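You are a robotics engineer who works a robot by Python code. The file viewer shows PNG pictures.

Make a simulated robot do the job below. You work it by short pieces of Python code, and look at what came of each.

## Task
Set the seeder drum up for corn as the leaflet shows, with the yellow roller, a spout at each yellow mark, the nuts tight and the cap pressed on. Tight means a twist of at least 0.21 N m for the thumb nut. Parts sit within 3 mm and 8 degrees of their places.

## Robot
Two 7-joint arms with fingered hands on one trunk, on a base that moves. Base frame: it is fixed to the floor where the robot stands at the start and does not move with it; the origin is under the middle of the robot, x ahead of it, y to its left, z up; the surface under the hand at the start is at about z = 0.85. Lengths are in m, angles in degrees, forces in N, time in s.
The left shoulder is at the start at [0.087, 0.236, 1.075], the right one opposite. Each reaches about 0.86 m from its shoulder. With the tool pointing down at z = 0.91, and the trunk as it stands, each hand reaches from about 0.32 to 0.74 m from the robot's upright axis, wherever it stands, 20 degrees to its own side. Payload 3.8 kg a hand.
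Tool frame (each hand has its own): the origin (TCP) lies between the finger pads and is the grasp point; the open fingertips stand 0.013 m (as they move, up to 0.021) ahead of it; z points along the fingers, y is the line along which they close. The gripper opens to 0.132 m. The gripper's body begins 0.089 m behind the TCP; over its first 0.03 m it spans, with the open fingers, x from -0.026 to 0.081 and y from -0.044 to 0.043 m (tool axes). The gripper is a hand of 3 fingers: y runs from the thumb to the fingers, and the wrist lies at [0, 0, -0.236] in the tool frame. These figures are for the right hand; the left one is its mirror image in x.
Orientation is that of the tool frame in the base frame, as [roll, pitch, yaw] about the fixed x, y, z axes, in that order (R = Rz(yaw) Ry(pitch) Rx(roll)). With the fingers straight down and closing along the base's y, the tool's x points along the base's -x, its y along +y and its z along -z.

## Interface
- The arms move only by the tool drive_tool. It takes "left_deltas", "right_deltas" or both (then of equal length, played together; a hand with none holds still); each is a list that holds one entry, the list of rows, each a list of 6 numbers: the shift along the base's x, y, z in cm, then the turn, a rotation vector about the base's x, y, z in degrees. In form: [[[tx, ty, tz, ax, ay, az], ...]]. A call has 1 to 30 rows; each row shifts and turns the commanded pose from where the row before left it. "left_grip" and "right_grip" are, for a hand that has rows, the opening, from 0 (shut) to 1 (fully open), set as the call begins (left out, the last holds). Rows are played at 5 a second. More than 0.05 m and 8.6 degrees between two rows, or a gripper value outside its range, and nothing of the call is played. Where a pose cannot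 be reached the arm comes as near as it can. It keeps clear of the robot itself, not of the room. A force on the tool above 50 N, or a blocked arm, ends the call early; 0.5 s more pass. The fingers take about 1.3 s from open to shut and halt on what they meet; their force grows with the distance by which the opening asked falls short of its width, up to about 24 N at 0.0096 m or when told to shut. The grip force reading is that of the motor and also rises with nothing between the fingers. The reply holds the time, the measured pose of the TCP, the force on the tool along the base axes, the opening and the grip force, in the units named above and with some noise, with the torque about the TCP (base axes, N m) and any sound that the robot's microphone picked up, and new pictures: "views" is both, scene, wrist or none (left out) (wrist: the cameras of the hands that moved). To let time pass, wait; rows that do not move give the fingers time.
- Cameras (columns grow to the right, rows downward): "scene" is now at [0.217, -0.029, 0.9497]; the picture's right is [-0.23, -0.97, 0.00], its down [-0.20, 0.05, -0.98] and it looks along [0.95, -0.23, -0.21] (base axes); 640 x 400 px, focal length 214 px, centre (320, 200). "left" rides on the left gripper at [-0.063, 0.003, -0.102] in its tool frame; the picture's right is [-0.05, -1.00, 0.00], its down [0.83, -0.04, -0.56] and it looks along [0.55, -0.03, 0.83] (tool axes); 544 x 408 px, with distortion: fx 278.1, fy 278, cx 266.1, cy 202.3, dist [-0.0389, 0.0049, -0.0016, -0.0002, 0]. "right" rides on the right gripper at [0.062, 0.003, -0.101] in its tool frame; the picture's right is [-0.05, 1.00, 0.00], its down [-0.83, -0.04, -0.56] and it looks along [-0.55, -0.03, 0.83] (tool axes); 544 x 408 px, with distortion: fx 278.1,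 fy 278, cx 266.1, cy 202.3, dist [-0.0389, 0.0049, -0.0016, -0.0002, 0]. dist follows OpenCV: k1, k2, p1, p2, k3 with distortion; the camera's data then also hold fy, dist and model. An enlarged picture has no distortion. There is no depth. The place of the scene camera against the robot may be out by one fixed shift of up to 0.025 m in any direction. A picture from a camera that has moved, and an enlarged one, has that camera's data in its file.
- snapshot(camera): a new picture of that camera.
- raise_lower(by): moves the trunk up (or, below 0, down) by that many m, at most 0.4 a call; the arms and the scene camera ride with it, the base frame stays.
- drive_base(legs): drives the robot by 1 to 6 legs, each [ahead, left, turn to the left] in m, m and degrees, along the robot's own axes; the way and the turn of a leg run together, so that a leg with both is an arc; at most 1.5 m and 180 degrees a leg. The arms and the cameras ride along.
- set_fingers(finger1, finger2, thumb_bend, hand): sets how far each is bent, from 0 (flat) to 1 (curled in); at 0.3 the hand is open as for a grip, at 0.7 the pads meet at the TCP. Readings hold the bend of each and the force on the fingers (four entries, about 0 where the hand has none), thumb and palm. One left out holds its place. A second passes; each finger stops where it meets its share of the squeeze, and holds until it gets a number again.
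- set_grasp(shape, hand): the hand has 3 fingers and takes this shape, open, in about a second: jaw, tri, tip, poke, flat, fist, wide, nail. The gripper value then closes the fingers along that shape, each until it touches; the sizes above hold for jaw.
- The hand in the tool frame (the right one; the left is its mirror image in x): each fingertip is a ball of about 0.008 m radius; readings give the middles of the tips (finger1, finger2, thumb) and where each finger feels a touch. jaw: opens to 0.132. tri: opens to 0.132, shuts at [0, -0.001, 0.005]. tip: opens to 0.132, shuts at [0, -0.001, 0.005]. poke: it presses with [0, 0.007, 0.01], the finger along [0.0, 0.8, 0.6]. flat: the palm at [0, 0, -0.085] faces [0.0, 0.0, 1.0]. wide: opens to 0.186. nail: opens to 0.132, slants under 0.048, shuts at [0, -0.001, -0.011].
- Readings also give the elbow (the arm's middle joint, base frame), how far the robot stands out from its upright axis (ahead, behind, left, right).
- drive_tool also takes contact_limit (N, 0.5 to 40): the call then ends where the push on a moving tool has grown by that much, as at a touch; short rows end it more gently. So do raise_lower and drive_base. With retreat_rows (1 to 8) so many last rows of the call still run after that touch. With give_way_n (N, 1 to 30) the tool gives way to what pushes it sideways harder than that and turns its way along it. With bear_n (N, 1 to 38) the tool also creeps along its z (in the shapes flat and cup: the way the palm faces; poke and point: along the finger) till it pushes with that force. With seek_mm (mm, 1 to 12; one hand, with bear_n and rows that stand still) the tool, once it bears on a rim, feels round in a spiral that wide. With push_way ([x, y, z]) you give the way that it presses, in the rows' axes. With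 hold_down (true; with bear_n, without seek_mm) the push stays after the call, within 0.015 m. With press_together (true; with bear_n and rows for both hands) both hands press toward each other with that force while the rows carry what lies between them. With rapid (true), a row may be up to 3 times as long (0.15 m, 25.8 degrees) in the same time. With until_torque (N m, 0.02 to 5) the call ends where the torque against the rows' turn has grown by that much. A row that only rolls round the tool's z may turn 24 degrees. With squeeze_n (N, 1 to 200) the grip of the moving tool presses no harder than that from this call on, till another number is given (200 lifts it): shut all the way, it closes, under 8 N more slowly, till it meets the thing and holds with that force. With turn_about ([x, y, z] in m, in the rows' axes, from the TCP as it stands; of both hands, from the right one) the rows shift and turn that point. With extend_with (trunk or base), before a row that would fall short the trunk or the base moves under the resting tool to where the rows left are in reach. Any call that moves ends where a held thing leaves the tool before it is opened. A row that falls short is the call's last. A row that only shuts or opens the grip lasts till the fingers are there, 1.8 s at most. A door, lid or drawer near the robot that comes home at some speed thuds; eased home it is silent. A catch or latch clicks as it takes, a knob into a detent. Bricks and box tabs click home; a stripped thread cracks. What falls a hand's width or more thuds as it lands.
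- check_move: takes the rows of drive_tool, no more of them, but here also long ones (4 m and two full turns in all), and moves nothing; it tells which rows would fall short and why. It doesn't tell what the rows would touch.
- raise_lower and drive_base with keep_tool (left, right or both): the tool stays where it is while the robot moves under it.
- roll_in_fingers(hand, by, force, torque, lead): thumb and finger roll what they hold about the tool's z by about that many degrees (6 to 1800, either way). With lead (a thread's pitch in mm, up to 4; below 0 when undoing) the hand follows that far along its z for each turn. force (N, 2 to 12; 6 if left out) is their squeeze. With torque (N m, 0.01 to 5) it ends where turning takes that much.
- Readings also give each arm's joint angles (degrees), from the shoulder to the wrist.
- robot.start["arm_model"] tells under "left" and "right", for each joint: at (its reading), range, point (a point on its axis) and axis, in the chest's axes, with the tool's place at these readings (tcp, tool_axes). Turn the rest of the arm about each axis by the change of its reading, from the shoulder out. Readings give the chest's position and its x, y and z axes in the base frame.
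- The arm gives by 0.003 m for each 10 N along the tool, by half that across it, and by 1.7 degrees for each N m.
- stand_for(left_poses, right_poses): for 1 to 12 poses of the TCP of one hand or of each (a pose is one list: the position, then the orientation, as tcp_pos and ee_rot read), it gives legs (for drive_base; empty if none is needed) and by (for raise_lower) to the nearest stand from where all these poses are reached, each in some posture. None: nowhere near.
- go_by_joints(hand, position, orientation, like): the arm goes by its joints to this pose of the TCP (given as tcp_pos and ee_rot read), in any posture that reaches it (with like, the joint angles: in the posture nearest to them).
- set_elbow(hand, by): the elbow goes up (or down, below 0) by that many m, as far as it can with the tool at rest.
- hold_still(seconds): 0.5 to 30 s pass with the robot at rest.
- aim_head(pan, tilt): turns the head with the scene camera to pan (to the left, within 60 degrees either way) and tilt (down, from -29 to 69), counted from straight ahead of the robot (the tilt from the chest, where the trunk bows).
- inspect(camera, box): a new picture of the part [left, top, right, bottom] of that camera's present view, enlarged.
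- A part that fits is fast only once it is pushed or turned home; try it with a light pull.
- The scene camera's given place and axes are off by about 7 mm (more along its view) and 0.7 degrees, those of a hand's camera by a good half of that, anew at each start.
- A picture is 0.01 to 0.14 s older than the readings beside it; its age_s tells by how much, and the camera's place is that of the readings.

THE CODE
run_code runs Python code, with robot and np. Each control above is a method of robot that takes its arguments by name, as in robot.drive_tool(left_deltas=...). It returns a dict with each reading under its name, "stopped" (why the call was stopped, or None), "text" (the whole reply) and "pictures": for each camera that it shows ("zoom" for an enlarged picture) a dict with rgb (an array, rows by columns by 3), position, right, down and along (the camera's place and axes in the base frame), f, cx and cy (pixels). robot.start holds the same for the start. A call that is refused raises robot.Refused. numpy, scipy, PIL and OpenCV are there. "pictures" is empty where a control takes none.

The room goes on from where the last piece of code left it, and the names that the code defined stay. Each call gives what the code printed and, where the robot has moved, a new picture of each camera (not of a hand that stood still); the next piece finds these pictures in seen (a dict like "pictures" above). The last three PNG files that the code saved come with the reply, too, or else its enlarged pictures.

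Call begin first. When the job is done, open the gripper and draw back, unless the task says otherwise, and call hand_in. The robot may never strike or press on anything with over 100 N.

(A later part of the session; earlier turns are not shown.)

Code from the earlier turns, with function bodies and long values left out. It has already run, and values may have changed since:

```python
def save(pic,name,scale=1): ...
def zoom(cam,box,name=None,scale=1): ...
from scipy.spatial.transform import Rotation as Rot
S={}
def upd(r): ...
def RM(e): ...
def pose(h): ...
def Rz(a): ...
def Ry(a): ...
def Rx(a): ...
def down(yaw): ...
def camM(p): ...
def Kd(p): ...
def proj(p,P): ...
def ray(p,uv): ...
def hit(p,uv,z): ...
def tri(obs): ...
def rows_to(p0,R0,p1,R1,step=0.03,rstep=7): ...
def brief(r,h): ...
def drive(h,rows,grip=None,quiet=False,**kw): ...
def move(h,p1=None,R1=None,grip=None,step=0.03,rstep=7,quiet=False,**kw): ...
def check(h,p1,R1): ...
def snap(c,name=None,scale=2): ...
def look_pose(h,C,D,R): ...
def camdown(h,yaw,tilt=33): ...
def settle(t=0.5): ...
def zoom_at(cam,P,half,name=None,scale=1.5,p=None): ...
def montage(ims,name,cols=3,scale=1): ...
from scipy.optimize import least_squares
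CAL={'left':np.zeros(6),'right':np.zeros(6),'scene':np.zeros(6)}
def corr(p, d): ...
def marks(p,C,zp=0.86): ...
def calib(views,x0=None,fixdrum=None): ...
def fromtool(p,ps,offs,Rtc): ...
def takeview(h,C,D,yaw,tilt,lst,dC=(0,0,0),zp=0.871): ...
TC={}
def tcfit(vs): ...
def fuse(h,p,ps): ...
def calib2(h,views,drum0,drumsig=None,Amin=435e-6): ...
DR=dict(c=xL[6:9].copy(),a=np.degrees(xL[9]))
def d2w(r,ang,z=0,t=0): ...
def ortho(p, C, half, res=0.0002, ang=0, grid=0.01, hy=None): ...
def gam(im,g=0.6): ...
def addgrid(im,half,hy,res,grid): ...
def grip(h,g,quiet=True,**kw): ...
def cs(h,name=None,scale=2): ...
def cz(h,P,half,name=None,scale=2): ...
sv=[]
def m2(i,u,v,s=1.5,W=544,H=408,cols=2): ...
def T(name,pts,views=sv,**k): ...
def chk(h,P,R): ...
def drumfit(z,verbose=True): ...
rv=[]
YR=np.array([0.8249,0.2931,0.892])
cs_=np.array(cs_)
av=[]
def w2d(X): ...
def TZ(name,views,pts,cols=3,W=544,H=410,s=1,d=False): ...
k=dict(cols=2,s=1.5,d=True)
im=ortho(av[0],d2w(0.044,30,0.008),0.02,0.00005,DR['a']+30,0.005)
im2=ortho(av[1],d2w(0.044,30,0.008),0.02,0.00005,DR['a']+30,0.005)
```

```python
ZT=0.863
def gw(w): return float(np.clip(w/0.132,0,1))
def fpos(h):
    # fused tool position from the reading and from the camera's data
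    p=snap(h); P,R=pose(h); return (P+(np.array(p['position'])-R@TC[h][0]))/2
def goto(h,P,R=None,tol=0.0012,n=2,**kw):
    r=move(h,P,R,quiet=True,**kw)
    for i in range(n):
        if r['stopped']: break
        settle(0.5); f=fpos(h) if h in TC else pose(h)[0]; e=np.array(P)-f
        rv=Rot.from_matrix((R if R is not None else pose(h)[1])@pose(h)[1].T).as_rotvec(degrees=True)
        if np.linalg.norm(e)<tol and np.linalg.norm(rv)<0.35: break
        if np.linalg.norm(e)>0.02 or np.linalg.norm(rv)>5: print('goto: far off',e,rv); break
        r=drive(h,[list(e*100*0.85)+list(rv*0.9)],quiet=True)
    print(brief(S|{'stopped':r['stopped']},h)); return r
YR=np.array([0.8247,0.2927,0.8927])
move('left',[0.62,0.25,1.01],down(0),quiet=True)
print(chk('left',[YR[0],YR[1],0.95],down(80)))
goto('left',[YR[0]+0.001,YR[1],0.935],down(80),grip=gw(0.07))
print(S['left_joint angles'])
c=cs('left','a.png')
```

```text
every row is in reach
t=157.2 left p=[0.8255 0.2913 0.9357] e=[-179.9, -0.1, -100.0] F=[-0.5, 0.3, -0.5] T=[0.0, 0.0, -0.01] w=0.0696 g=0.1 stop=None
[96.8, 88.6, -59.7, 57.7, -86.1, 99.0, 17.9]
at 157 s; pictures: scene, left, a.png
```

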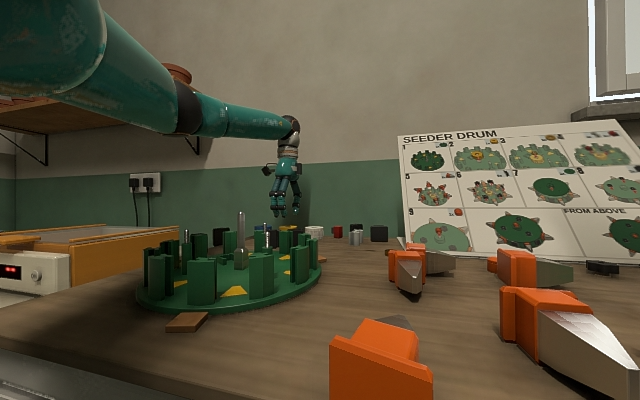

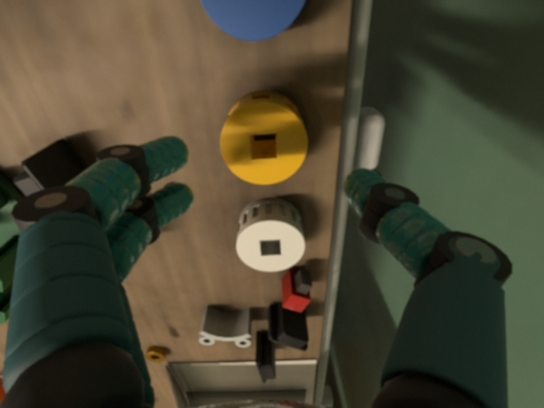

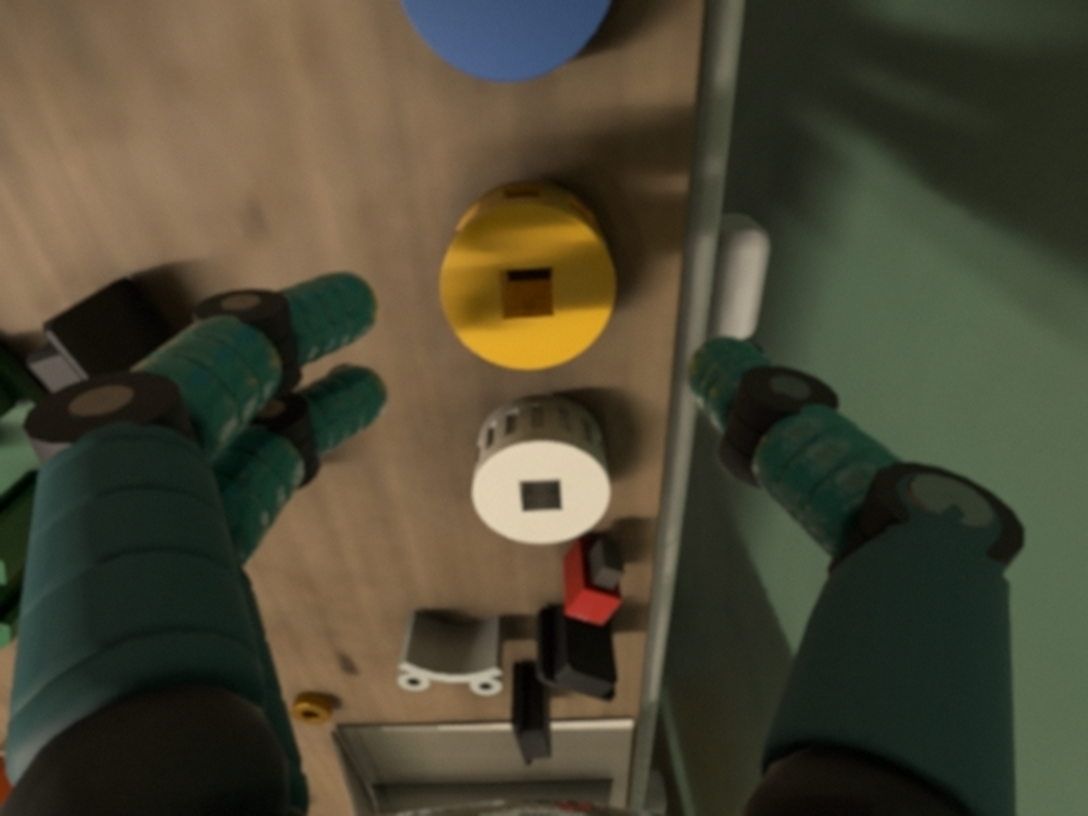

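```python
def tips(h): return np.array(S[h+'_fingertips'])
r=move('left',[YR[0]+0.001,YR[1],0.891],down(80),step=0.01,contact_limit=6)
settle(); print(fpos('left'))
z0=cz('left',YR,110)
r=grip('left',0,quiet=False,squeeze_n=12); settle(); print(S['left_finger forces'],tips('left'),S['left_width'],S['left_contact_force'])
z1=cz('left',YR,110); zg=fpos('left'); print(zg)
montage([z0,z1],'a.png',2,1.5)
```

```text
t=159.5 left p=[0.8257 0.2935 0.8913] e=[-179.9, -0.1, -100.0] F=[0.4, -0.7, -0.6] T=[-0.03, 0.01, 0.03] w=0.0696 g=0.2 stop=None
[0.8255 0.2937 0.8919]
t=161.8 left p=[0.8258 0.2936 0.8912] e=[-179.9, -0.1, -100.0] F=[0.2, -0.7, -0.8] T=[0.01, -0.03, 0.04] w=0.0415 g=12.0 stop=None
[5.9, 6.2, 0.0, 0.0, 12.0, 0.0] [[-0.0111  0.029   0.0042]
 [ 0.0121  0.0292  0.0056]
 [-0.0006 -0.0303  0.0043]] 0.0415 [0.6, 0.6, 0.5]
[0.8256 0.2938 0.8918]
at 162 s; pictures: scene, left, a.png
```

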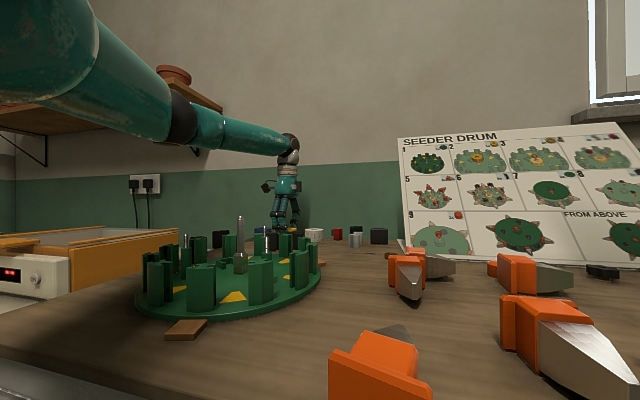

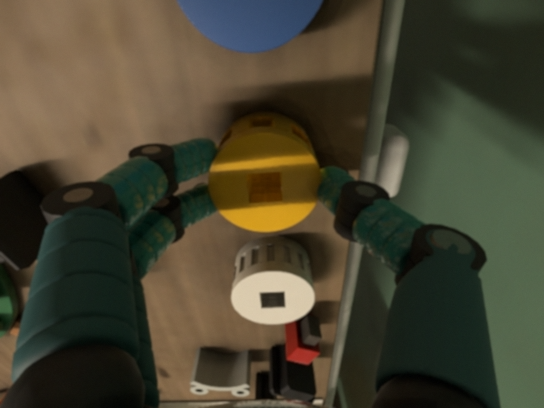

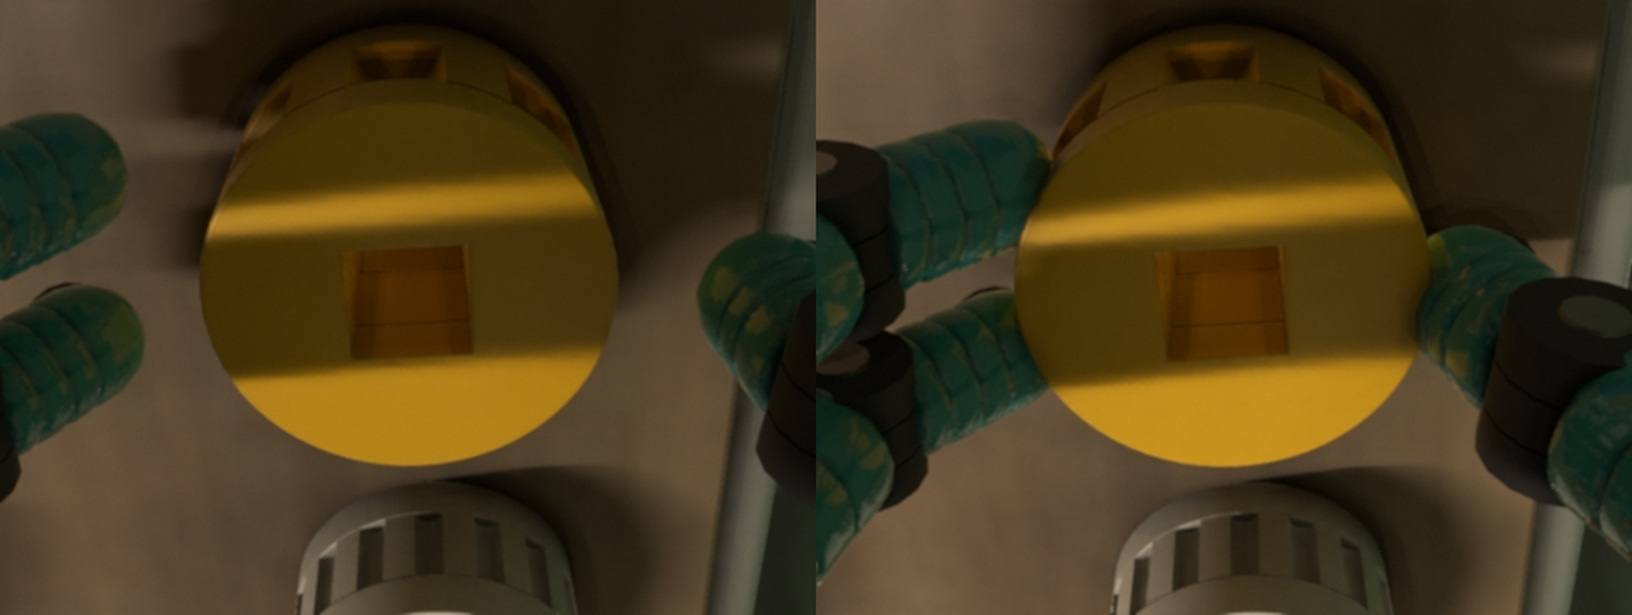

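```python
def tcam(h,z): return corr(fromtool(z,(np.zeros(3),np.eye(3)),*TC[h]),CAL[h])
def tpose(h,c):
    # tool pose that goes with a corrected camera picture
    t=tcam(h,c); R=camM(c).T@camM(t); return c['position']-R@t['position'],R
def hitT(h,z,uv,zt): return hit(tcam(h,z),uv,zt)
move('left',[YR[0],YR[1],0.92],down(80),step=0.008)
move('left',[0.78,0.28,1.0],down(80))
move('left',[0.56,0.255,1.0],down(-10))
settle(); P,R=pose('left'); zh=cz('left',P,70,'a.png'); print(tips('left'),S['left_finger forces'])
```

```text
t=163.6 left p=[0.8251 0.2924 0.9189] e=[179.4, 0.0, -100.0] F=[0.6, -0.6, -0.9] T=[0.08, 0.0, 0.02] w=0.0415 g=11.9 stop=None
t=164.9 left p=[0.7785 0.282  1.0011] e=[-179.8, 0.1, -100.0] F=[0.5, 0.4, -1.3] T=[0.0, 0.02, -0.03] w=0.0415 g=12.3 stop=None
t=168.0 left p=[0.5637 0.2532 1.001 ] e=[180.0, -0.2, 170.1] F=[0.6, 0.1, -0.8] T=[0.02, 0.02, 0.01] w=0.0415 g=12.3 stop=None
[[-0.0111  0.029   0.0042]
 [ 0.0121  0.0292  0.0056]
 [-0.0006 -0.0303  0.0043]] [5.9, 6.1, 0.1, 0.0, 11.9, 0.0]
at 168 s; pictures: scene, left, a.png
```

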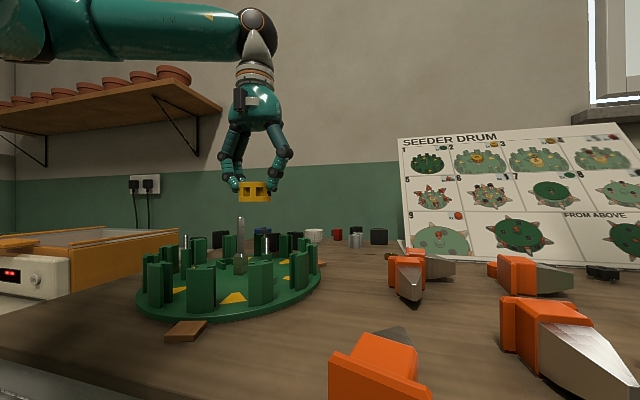

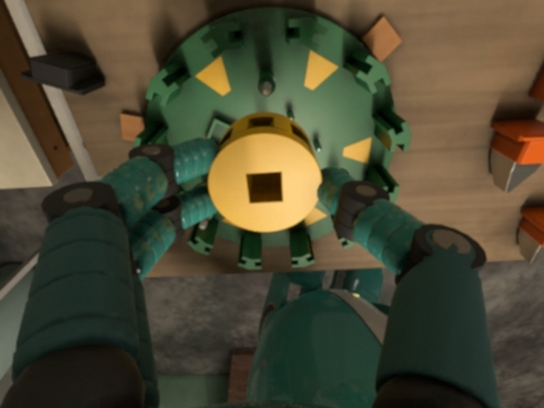

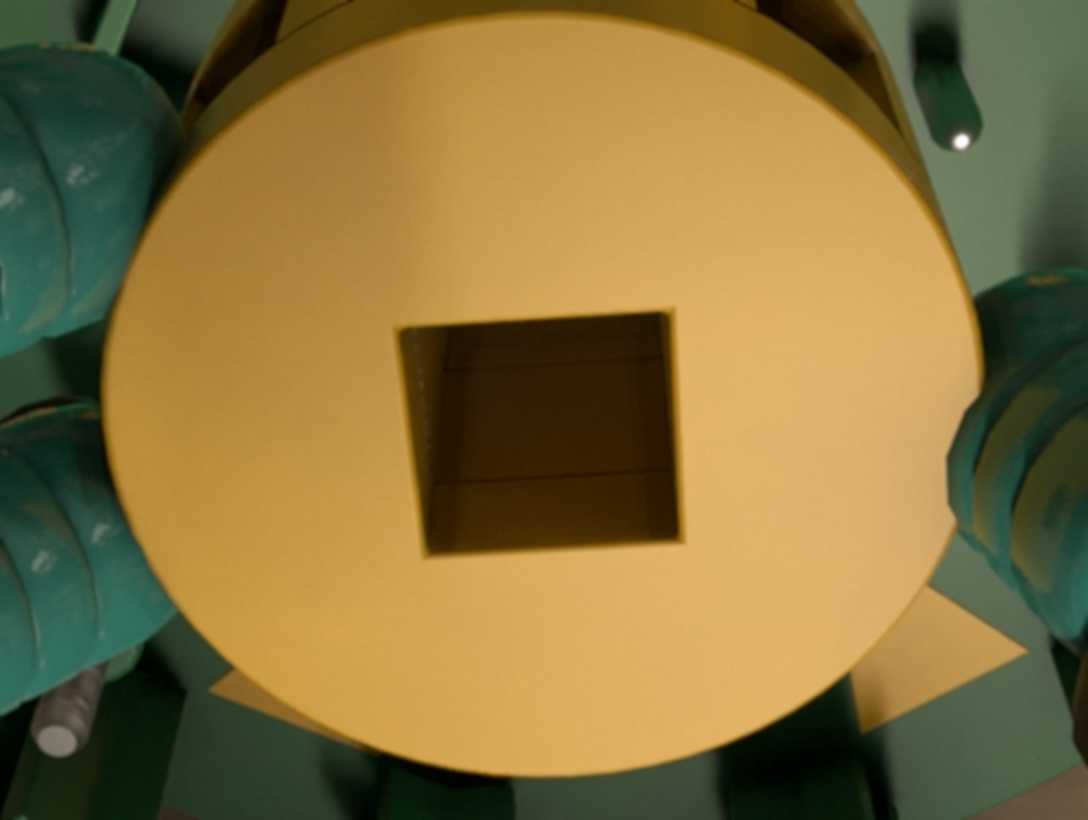

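```python
def px(a,s=2): return (np.array(a,float)+0.5)/s-0.5
q=hitT('left',zh,px([[395,326],[675,308],[685,543],[424,558]]),-0.0009); print(q,q.mean(0))
print([ (round(np.linalg.norm(q[i]-q[i-1]),5),round(np.degrees(np.arctan2(*(q[i]-q[i-1])[[1,0]])),2)) for i in range(4)])
print(hitT('left',zh,px([[102,390],[985,370],[545,12],[550,777]]),-0.0009))
o=q.mean(0); 
for yaw in [-10,-12]:
    w=(down(yaw)@(q[1]-q[0]+q[2]-q[3])); print(yaw,np.degrees(np.arctan2(w[1],w[0])))
```

```text
[[-0.006   0.009  -0.0009]
 [-0.008  -0.0064 -0.0009]
 [ 0.0073 -0.0083 -0.0009]
 [ 0.0092  0.007  -0.0009]] [ 0.0006  0.0003 -0.0009]
[(np.float64(0.01541), np.float64(172.81)), (np.float64(0.01545), np.float64(-97.24)), (np.float64(0.01546), np.float64(-7.09)), (np.float64(0.01543), np.float64(82.93))]
[[-0.0011  0.0254 -0.0009]
 [-0.0051 -0.024  -0.0009]
 [-0.0243  0.0016 -0.0009]
 [ 0.0255 -0.0013 -0.0009]]
-10 -92.84439442099868
-12 -94.84439442099868
at 168 s; pictures: none, as the robot has not moved
```

```python
R=down(-10.6); T0=DR['c']-R@np.array([0.0003,0.0003,0]); 
goto('left',[T0[0],T0[1],0.987],R)
r=drive('left',[[0,0,-0.5,0,0,0]]*9,contact_limit=4)
zz=cz('left',pose('left')[0],110,'a.png')
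```

```text
t=171.3 left p=[0.5191 0.2541 0.9885] e=[179.9, 0.2, 169.5] F=[0.9, -0.5, -0.1] T=[0.02, 0.0, 0.03] w=0.0415 g=11.7 stop=None
t=173.5 left p=[0.5191 0.2517 0.9416] e=[-179.9, 0.2, 169.2] F=[-0.2, -0.1, -0.5] T=[-0.02, 0.02, -0.02] w=0.0415 g=12.6 stop=None
at 174 s; pictures: scene, left, a.png
```

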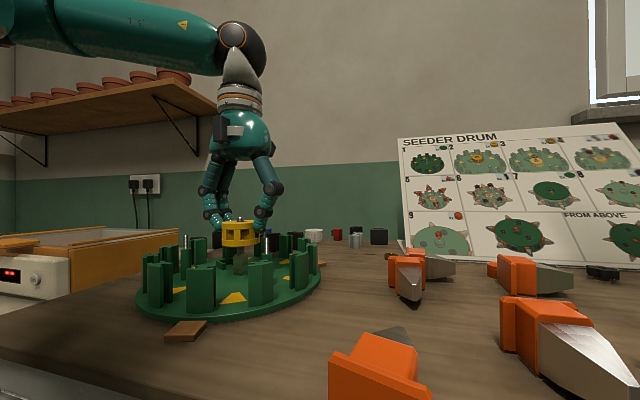

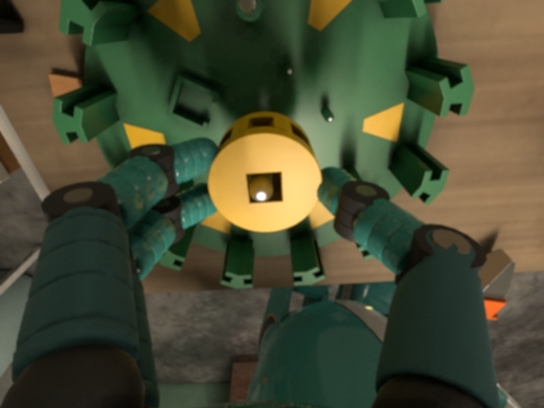

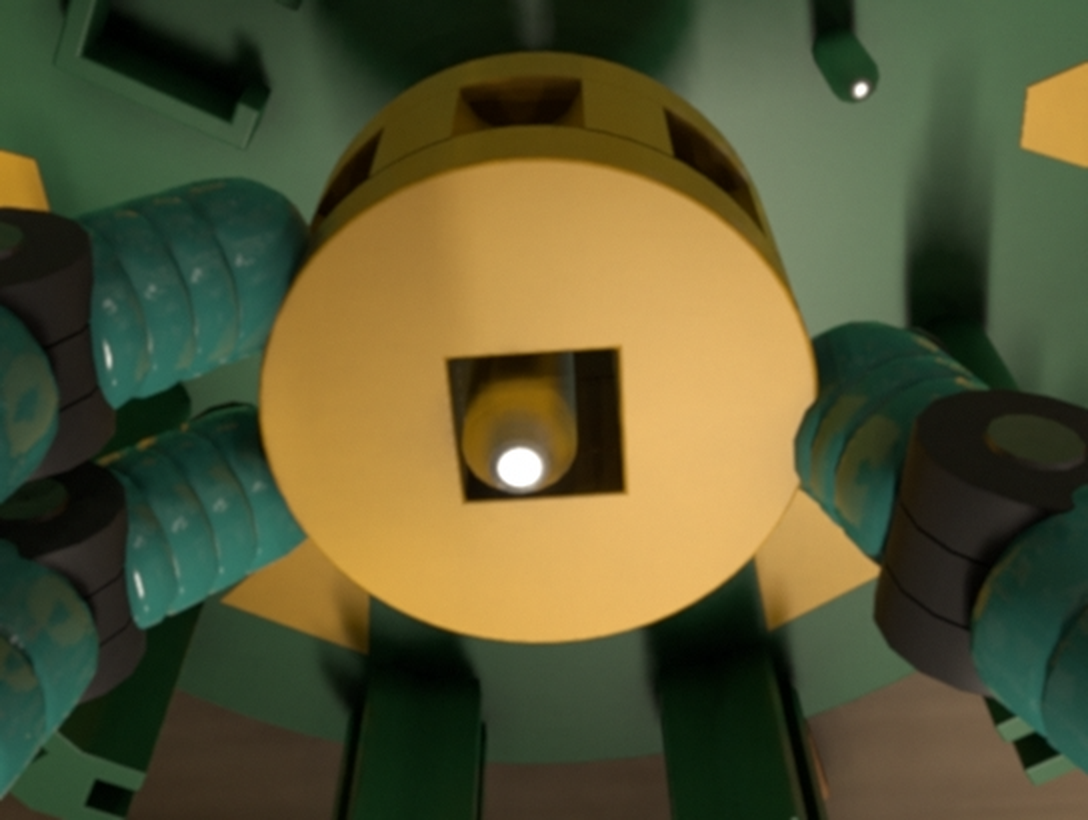

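```python
drive('left',[[0,0.17,0,0,0,0]])
r=drive('left',[[0,0,-0.4,0,0,0]]*4,contact_limit=4)
r=drive('left',[[0,0,-0.3,0,0,0]]*11,contact_limit=6)
zz=cz('left',pose('left')[0],110,'a.png')
```

```text
t=174.0 left p=[0.5185 0.2562 0.9428] e=[-179.9, 0.4, 169.3] F=[-0.3, 0.8, -0.4] T=[-0.02, 0.03, 0.03] w=0.0415 g=12.0 stop=None
t=175.3 left p=[0.5188 0.2555 0.9263] e=[-179.9, 0.3, 169.2] F=[0.2, 1.2, -0.5] T=[-0.02, -0.02, 0.0] w=0.0415 g=11.8 stop=None
t=178.2 left p=[0.5181 0.2552 0.8979] e=[180.0, 0.3, 169.2] F=[1.7, -0.1, 2.4] T=[0.03, 0.0, -0.02] w=0.0423 g=12.4 stop=stopped in row 11 (left hand): the force on the tool changed by as much as was asked; the commanded pose now lies on the row's line, as far along as the tool got
at 178 s; pictures: scene, left, a.png
```

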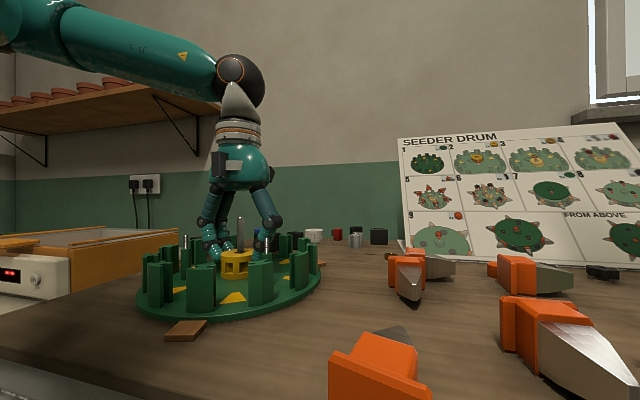

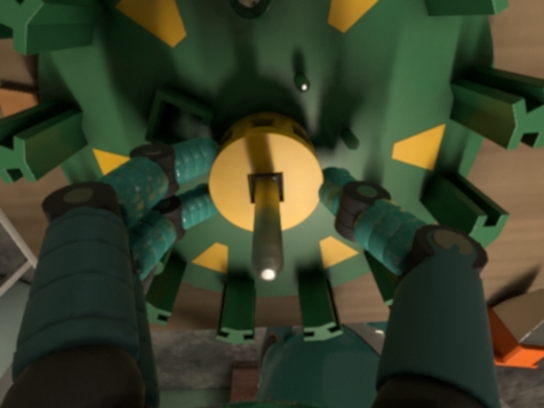

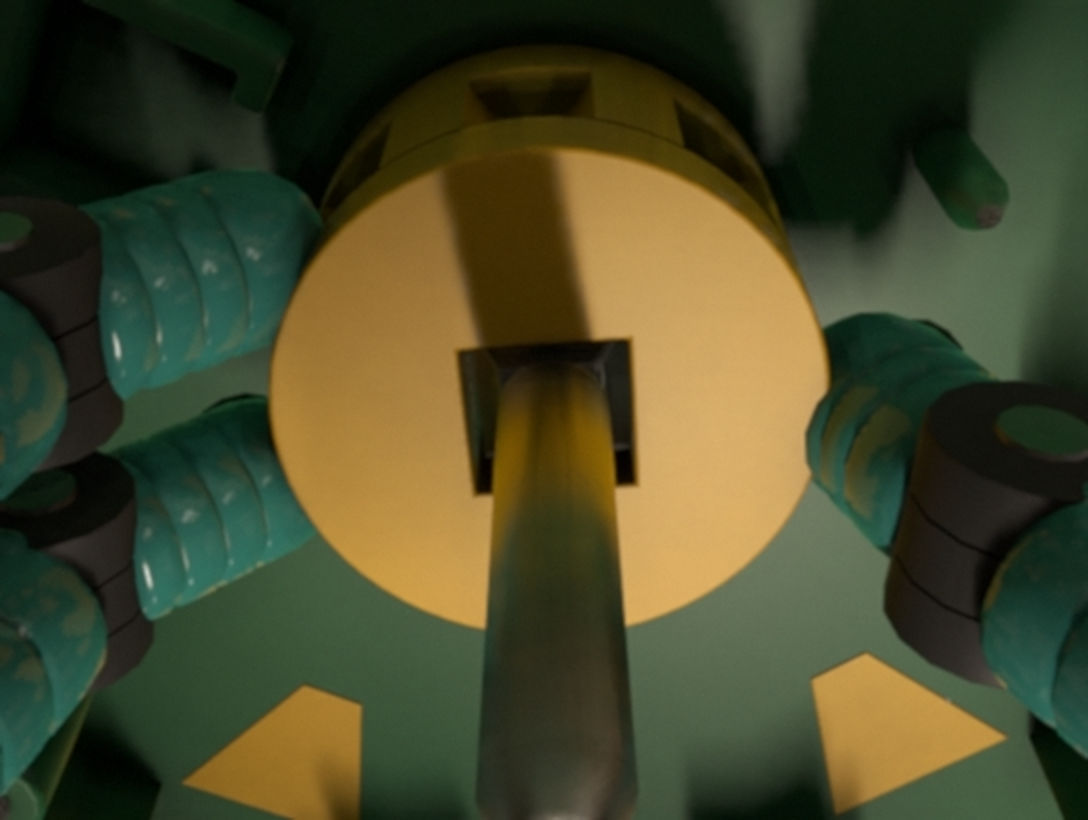

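```python
grip('left',gw(0.06)); 
drive('left',[[0,0,1.5,0,0,0]]*7)
grip('left',1.0)
def views_of(h,P,specs,half=60,name='a.png',g=0.75):
    out=[]
    for yaw,tilt,D in specs:
        R=camdown(h,yaw,tilt); r=move(h,look_pose(h,P,D,R),R,quiet=True); settle(); out.append(cz(h,P,half))
    if name: montage([gam(o['rgb'],g) for o in out],name,3)
    return out
print(tri([(sv[0],m2(0,806,320)),(sv[2],m2(2,605,997))]))
WP=np.array([0.6604,0.0348,0.872])
move('left',[0.58,0.16,1.0],down(30),quiet=True)
for yaw,tilt,D in [(90,0,0.2),(135,10,0.2),(180,10,0.2)]:
    R=camdown('left',yaw,tilt); print(look_pose('left',WP,D,R), chk('left',look_pose('left',WP,D,R),R))
c1=cs('left'); robot.aim_head(pan=25,tilt=0); s1=snap('scene','a.png')
```

```text
t=181.3 left p=[0.5169 0.2538 1.0018] e=[-179.9, 0.3, 169.2] F=[-0.4, 0.0, 0.4] T=[0.0, -0.02, 0.01] w=0.0592 g=0.2 stop=None
(array([0.674 , 0.0193, 0.8812]), [array([9. , 9.7]), array([ -7.4, -12.3])])
[0.6574 0.0822 0.9366] every row is in reach
[0.6332 0.0578 0.9439] every row is in reach
[0.6249 0.0318 0.9439] every row is in reach
at 185 s; pictures: scene, left, a.png
```

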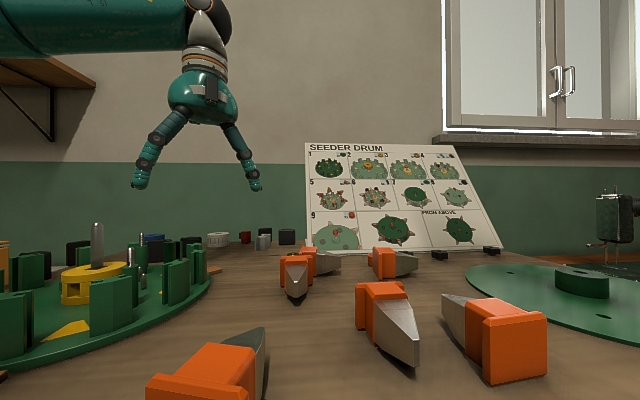

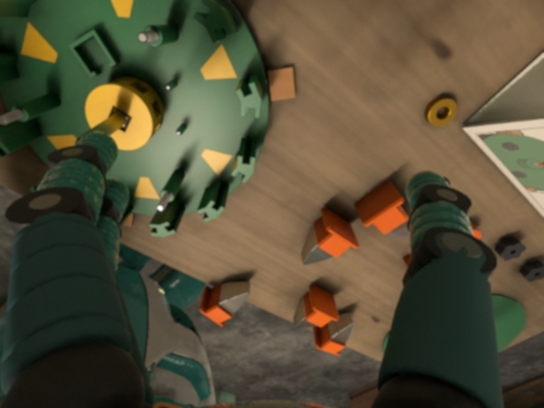

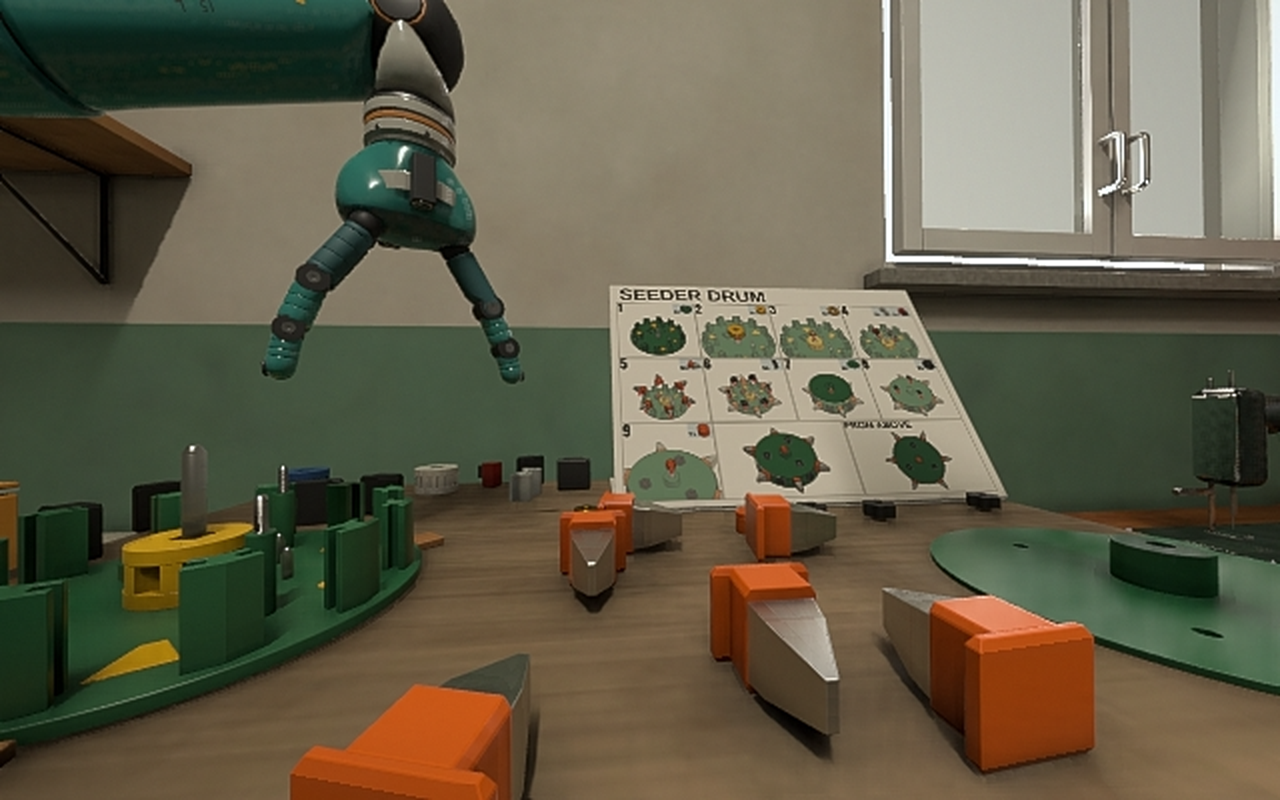

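```python
print(tri([(robot.start['pictures']['scene'],np.array([251,78])),(s1,np.array([305,143]))]))
print(hit(c1,(464,128),0.866), hit(c1,(442,110),0.872))
grip('left',gw(0.06))
wv=views_of('left',WP,[(100,0,0.2),(135,5,0.2),(175,5,0.2)],half=46)
```

```text
(array([0.8004, 0.001 , 1.1274]), [array([ 0.1, -0.5]), array([-0.1,  0.5])])
[0.6629 0.0028 0.866 ] [0.6611 0.0369 0.872 ]
at 194 s; pictures: scene, left, a.png
```

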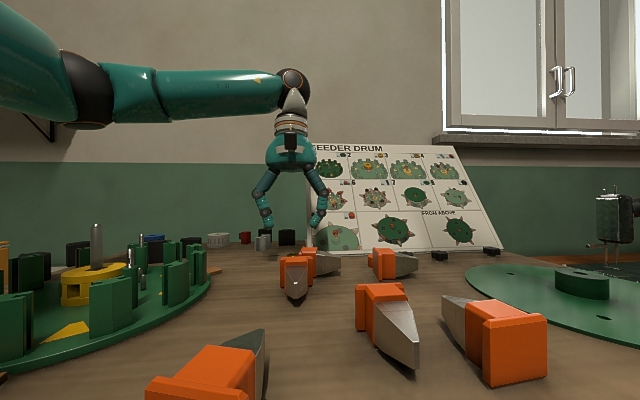

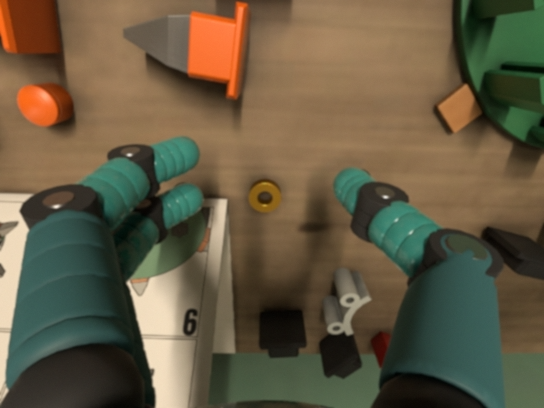

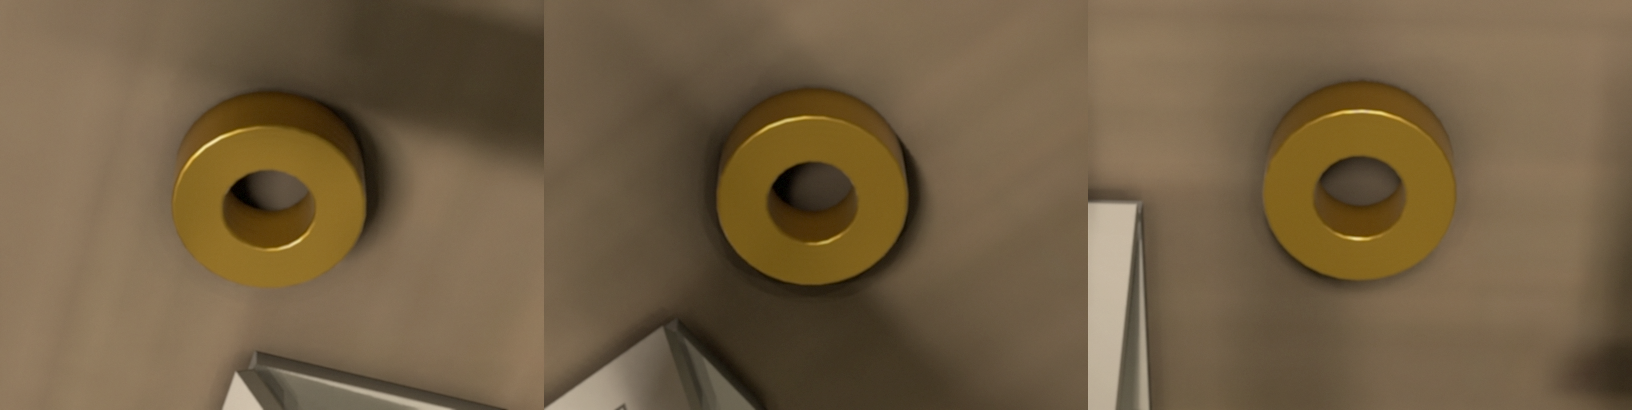

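```python
WP=TZ('washer',wv,[(0,269,210),(1,812,203),(2,1359,198)])
print(hit(wv[1],[[717-544,201],[908-544,201],[766-544,203],[858-544,203]],WP[2]))
print(hit(wv[1],[[812-544,116],[812-544,285]],WP[2]))
# height: near rim top and bottom
a=hit(wv[1],[812-544,116],WP[2]); 
for h_ in [0.006,0.007,0.008,0.009,0.010]: print(h_,proj(wv[1],a-[0,0,h_]))
```

```text
washer [0.66   0.0343 0.8715]  [-2.5 -2.5  0.4 -1.3 -2.4  4.1]
[[0.652  0.0255 0.8715]
 [0.668  0.0433 0.8715]
 [0.6563 0.0299 0.8715]
 [0.664  0.0385 0.8715]]
[[0.6512 0.0421 0.8715]
 [0.669  0.0263 0.8715]]
0.006 [[267.6038  96.2082]]
0.007 [[267.5397  93.0081]]
0.008 [[267.4762  89.8352]]
0.009 [[267.4132  86.6892]]
0.01 [[267.3508  83.5698]]
at 194 s; pictures: none, as the robot has not moved
```

```python
WP=np.array([0.6601,0.0343,0.8715])
R=down(105); off=R@np.array([0,0.0015,0])
move('left',[0.645,0.045,0.94],R,grip=gw(0.036),quiet=True)
goto('left',[WP[0]-off[0],WP[1]-off[1],0.888],R)
r=drive('left',[[0,0,-0.15,0,0,0]]*12,contact_limit=2.5)
settle(); print(fpos('left'),S['left_contact_force'],S['left_finger forces'],tips('left'))
z0=cz('left',WP,70,'a.png')
```

```text
t=199.3 left p=[0.6616 0.034  0.8881] e=[-180.0, -0.1, -75.2] F=[-0.4, 0.8, 0.0] T=[0.01, 0.0, -0.02] w=0.035 g=0.2 stop=None
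t=201.7 left p=[0.66   0.0353 0.8763] e=[179.9, -0.1, -75.2] F=[0.2, -0.6, -0.2] T=[0.02, -0.01, 0.01] w=0.0354 g=0.1 stop=stopped in row 9 (left hand): the force on the tool changed by as much as was asked; the commanded pose now lies on the row's line, as far along as the tool got
[0.6594 0.036  0.876 ] [0.2, 0.1, 0.0] [0.4, 0.0, 0.0, 0.1, 0.0, 0.0] [[-0.0122  0.0258  0.0051]
 [ 0.0124  0.026   0.0052]
 [-0.0004 -0.0277  0.003 ]]
at 202 s; pictures: scene, left, a.png
```

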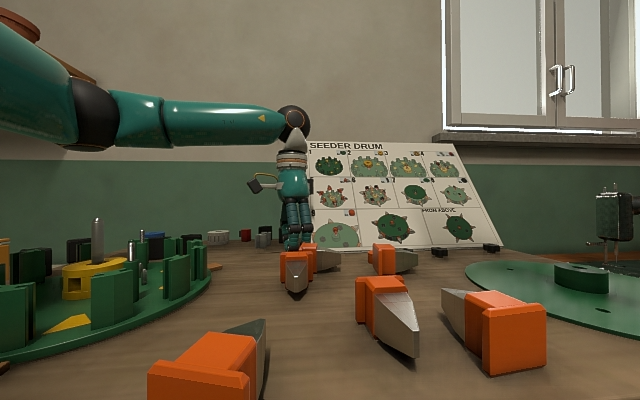

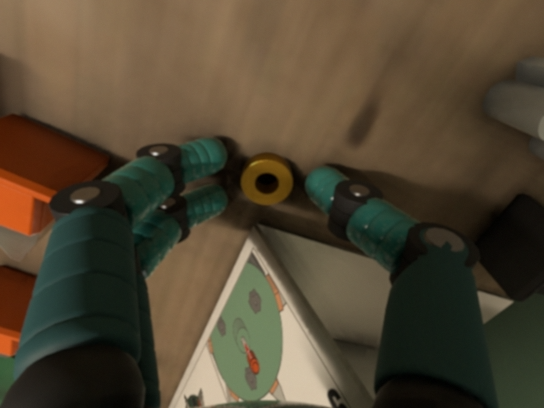

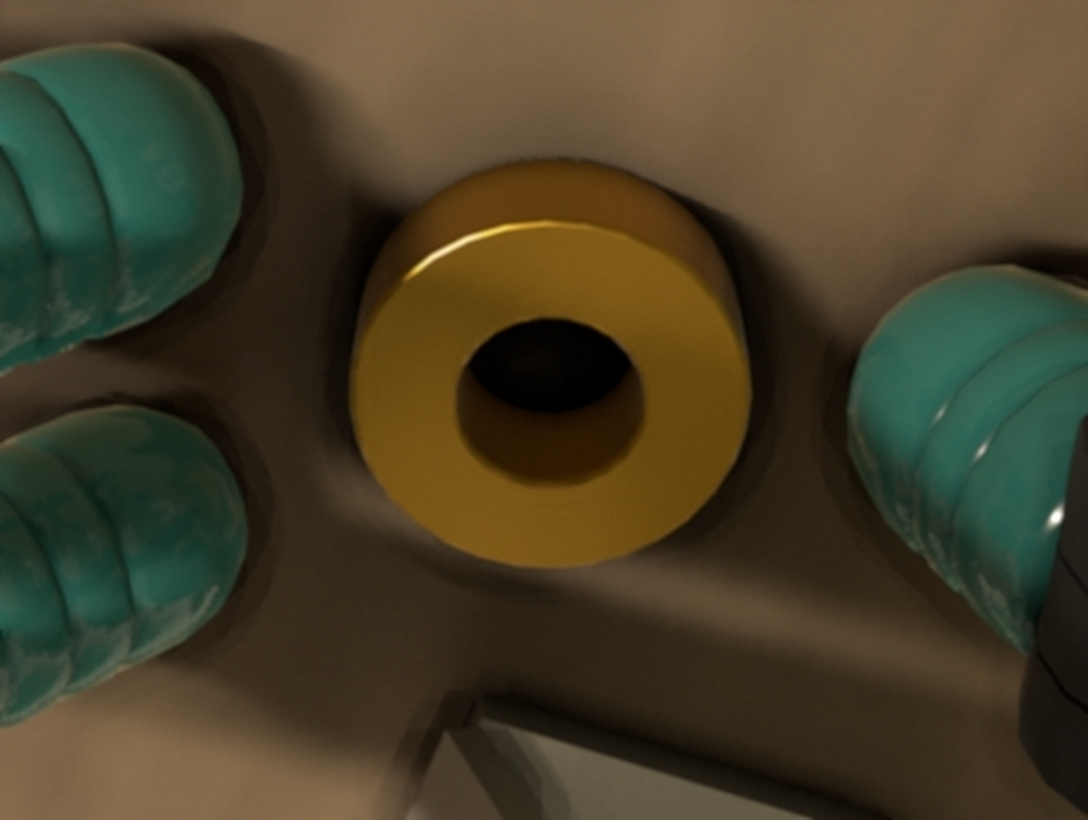

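```python
r=drive('left',[[0]*6]*4,bear_n=3); print(S['left_finger forces'],tips('left'))
r=drive('left',[[0]*6]*8,grip=0,squeeze_n=6,bear_n=3); print(S['left_finger forces'],tips('left'))
z1=cz('left',WP,70)
r=drive('left',[[0,0,0.5,0,0,0]]*3); settle(); print(S['left_finger forces'],tips('left'))
z2=cz('left',pose('left')[0]-[0,0,0.004],70)
montage([z1,z2],'a.png',2,1.5)
```

```text
t=203.3 left p=[0.6598 0.0352 0.876 ] e=[179.9, -0.1, -75.2] F=[-0.2, 0.3, 3.9] T=[0.01, 0.03, 0.0] w=0.0361 g=0.0 stop=None
[0.9, 1.8, 0.0, 0.0, 0.7, 0.1] [[-0.0122  0.0258  0.0051]
 [ 0.0124  0.026   0.0052]
 [-0.0004 -0.0277  0.003 ]]
t=205.4 left p=[0.6601 0.0351 0.876 ] e=[-180.0, -0.1, -75.2] F=[0.6, -0.1, 3.2] T=[-0.03, -0.03, 0.0] w=0.0169 g=6.3 stop=None
[2.0, 4.3, 0.0, 0.0, 6.6, 0.1] [[-0.0124  0.0135  0.0059]
 [ 0.0121  0.0182  0.0051]
 [ 0.0002 -0.0178  0.0043]]
t=206.5 left p=[0.6603 0.0341 0.8899] e=[-180.0, -0.1, -75.2] F=[0.3, 0.6, -0.4] T=[-0.01, 0.01, -0.01] w=0.0164 g=5.5 stop=None
[2.0, 3.1, 0.0, 0.0, 4.7, 0.0] [[-0.0124  0.0135  0.0059]
 [ 0.0121  0.0182  0.0051]
 [ 0.0002 -0.0178  0.0043]]
at 207 s; pictures: scene, left, a.png
```

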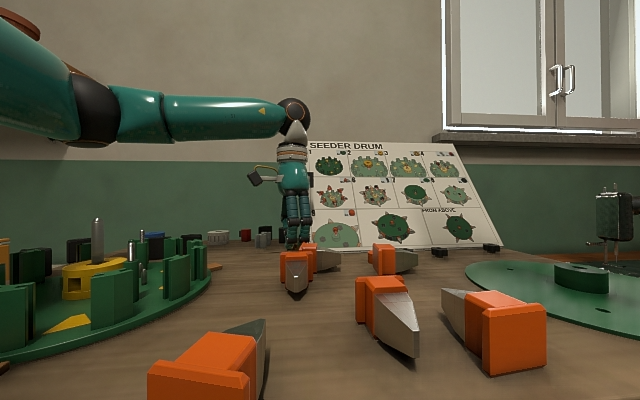

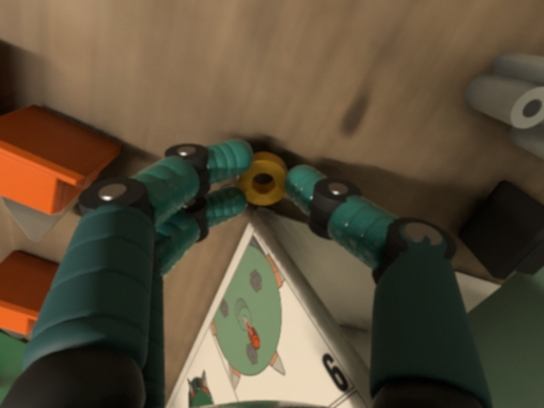

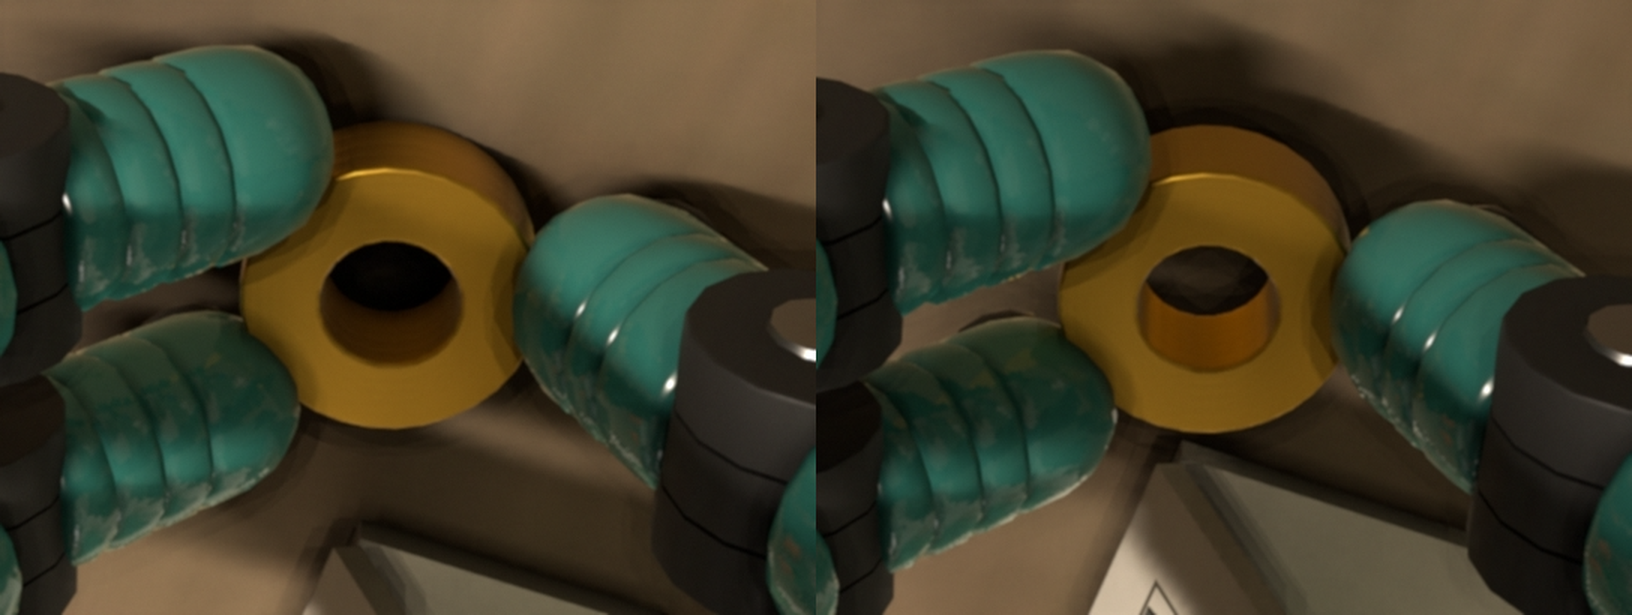

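```python
ow=hitT('left',z2,px([1208-816,308],1.5),0.0045); print(ow)
print(hitT('left',z2,px([[1137-816,305],[1280-816,305],[1208-816,246],[1208-816,371]],1.5),0.0045))
move('left',[0.64,0.06,0.98],down(105),step=0.015,quiet=True)
R=down(30); T0=DR['c']-R@np.array([ow[0],ow[1],0])
move('left',[0.55,0.22,0.99],R,step=0.02,quiet=True)
goto('left',[T0[0],T0[1],0.967],R)
settle(); zz=cz('left',pose('left')[0]-[0,0,0.008],70,'a.png'); print(tpose('left',zz)[0])
```

```text
[0.0015 0.0011 0.0045]
[[ 0.0015  0.0067  0.0045]
 [ 0.0009 -0.0045  0.0045]
 [-0.004   0.0014  0.0045]
 [ 0.0073  0.0008  0.0045]]
t=214.2 left p=[0.5206 0.2534 0.9671] e=[-179.9, 0.2, -149.9] F=[-0.2, 0.0, 0.4] T=[0.01, -0.05, -0.05] w=0.0164 g=5.4 stop=None
[0.5205 0.2539 0.9669]
at 215 s; pictures: scene, left, a.png
```

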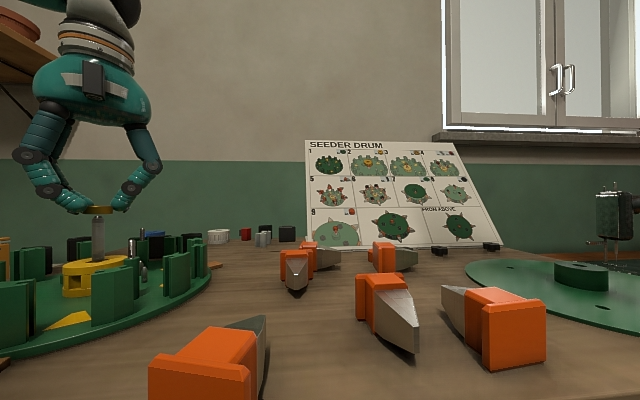

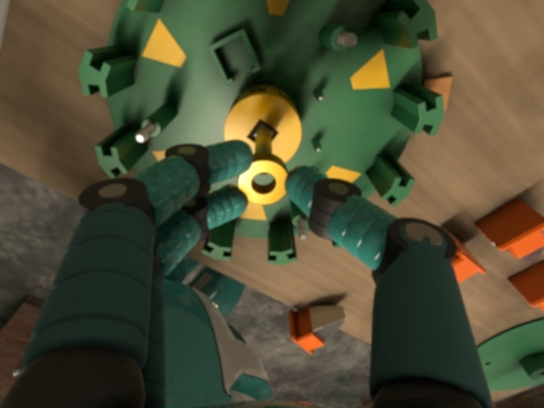

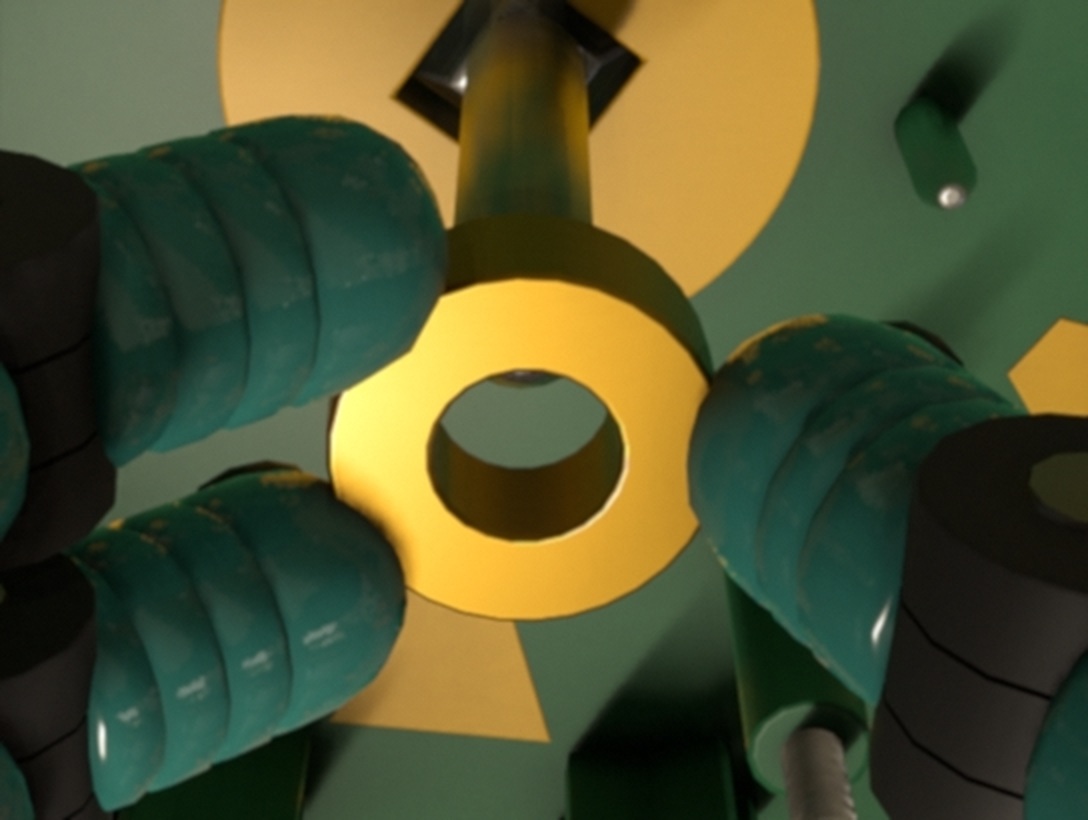

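```python
print(proj(zz,[*DR['c'][:2],0.949])*2, proj(zz,[*DR['c'][:2],0.8995])*2)
r=drive('left',[[0,0,-0.15,0,0,0]]*14,contact_limit=2)
settle(); zz=cz('left',pose('left')[0]-[0,0,0.004],70,'a.png'); print(tpose('left',zz)[0],S['left_contact_force'],S['left_finger forces'])
```

```text
[[518.2301 348.9323]] [[524.6593  83.4185]]
t=216.8 left p=[0.5203 0.2534 0.9585] e=[-179.9, 0.2, -149.9] F=[-0.2, 2.3, -0.1] T=[-0.01, -0.01, -0.01] w=0.0135 g=6.2 stop=stopped in row 8 (left hand): the force on the tool changed by as much as was asked; the commanded pose now lies on the row's line, as far along as the tool got
[0.5203 0.2531 0.9584] [-0.6, 3.5, 0.1] [2.0, 2.3, 0.0, 0.0, 1.4, 0.0]
at 217 s; pictures: scene, left, a.png
```

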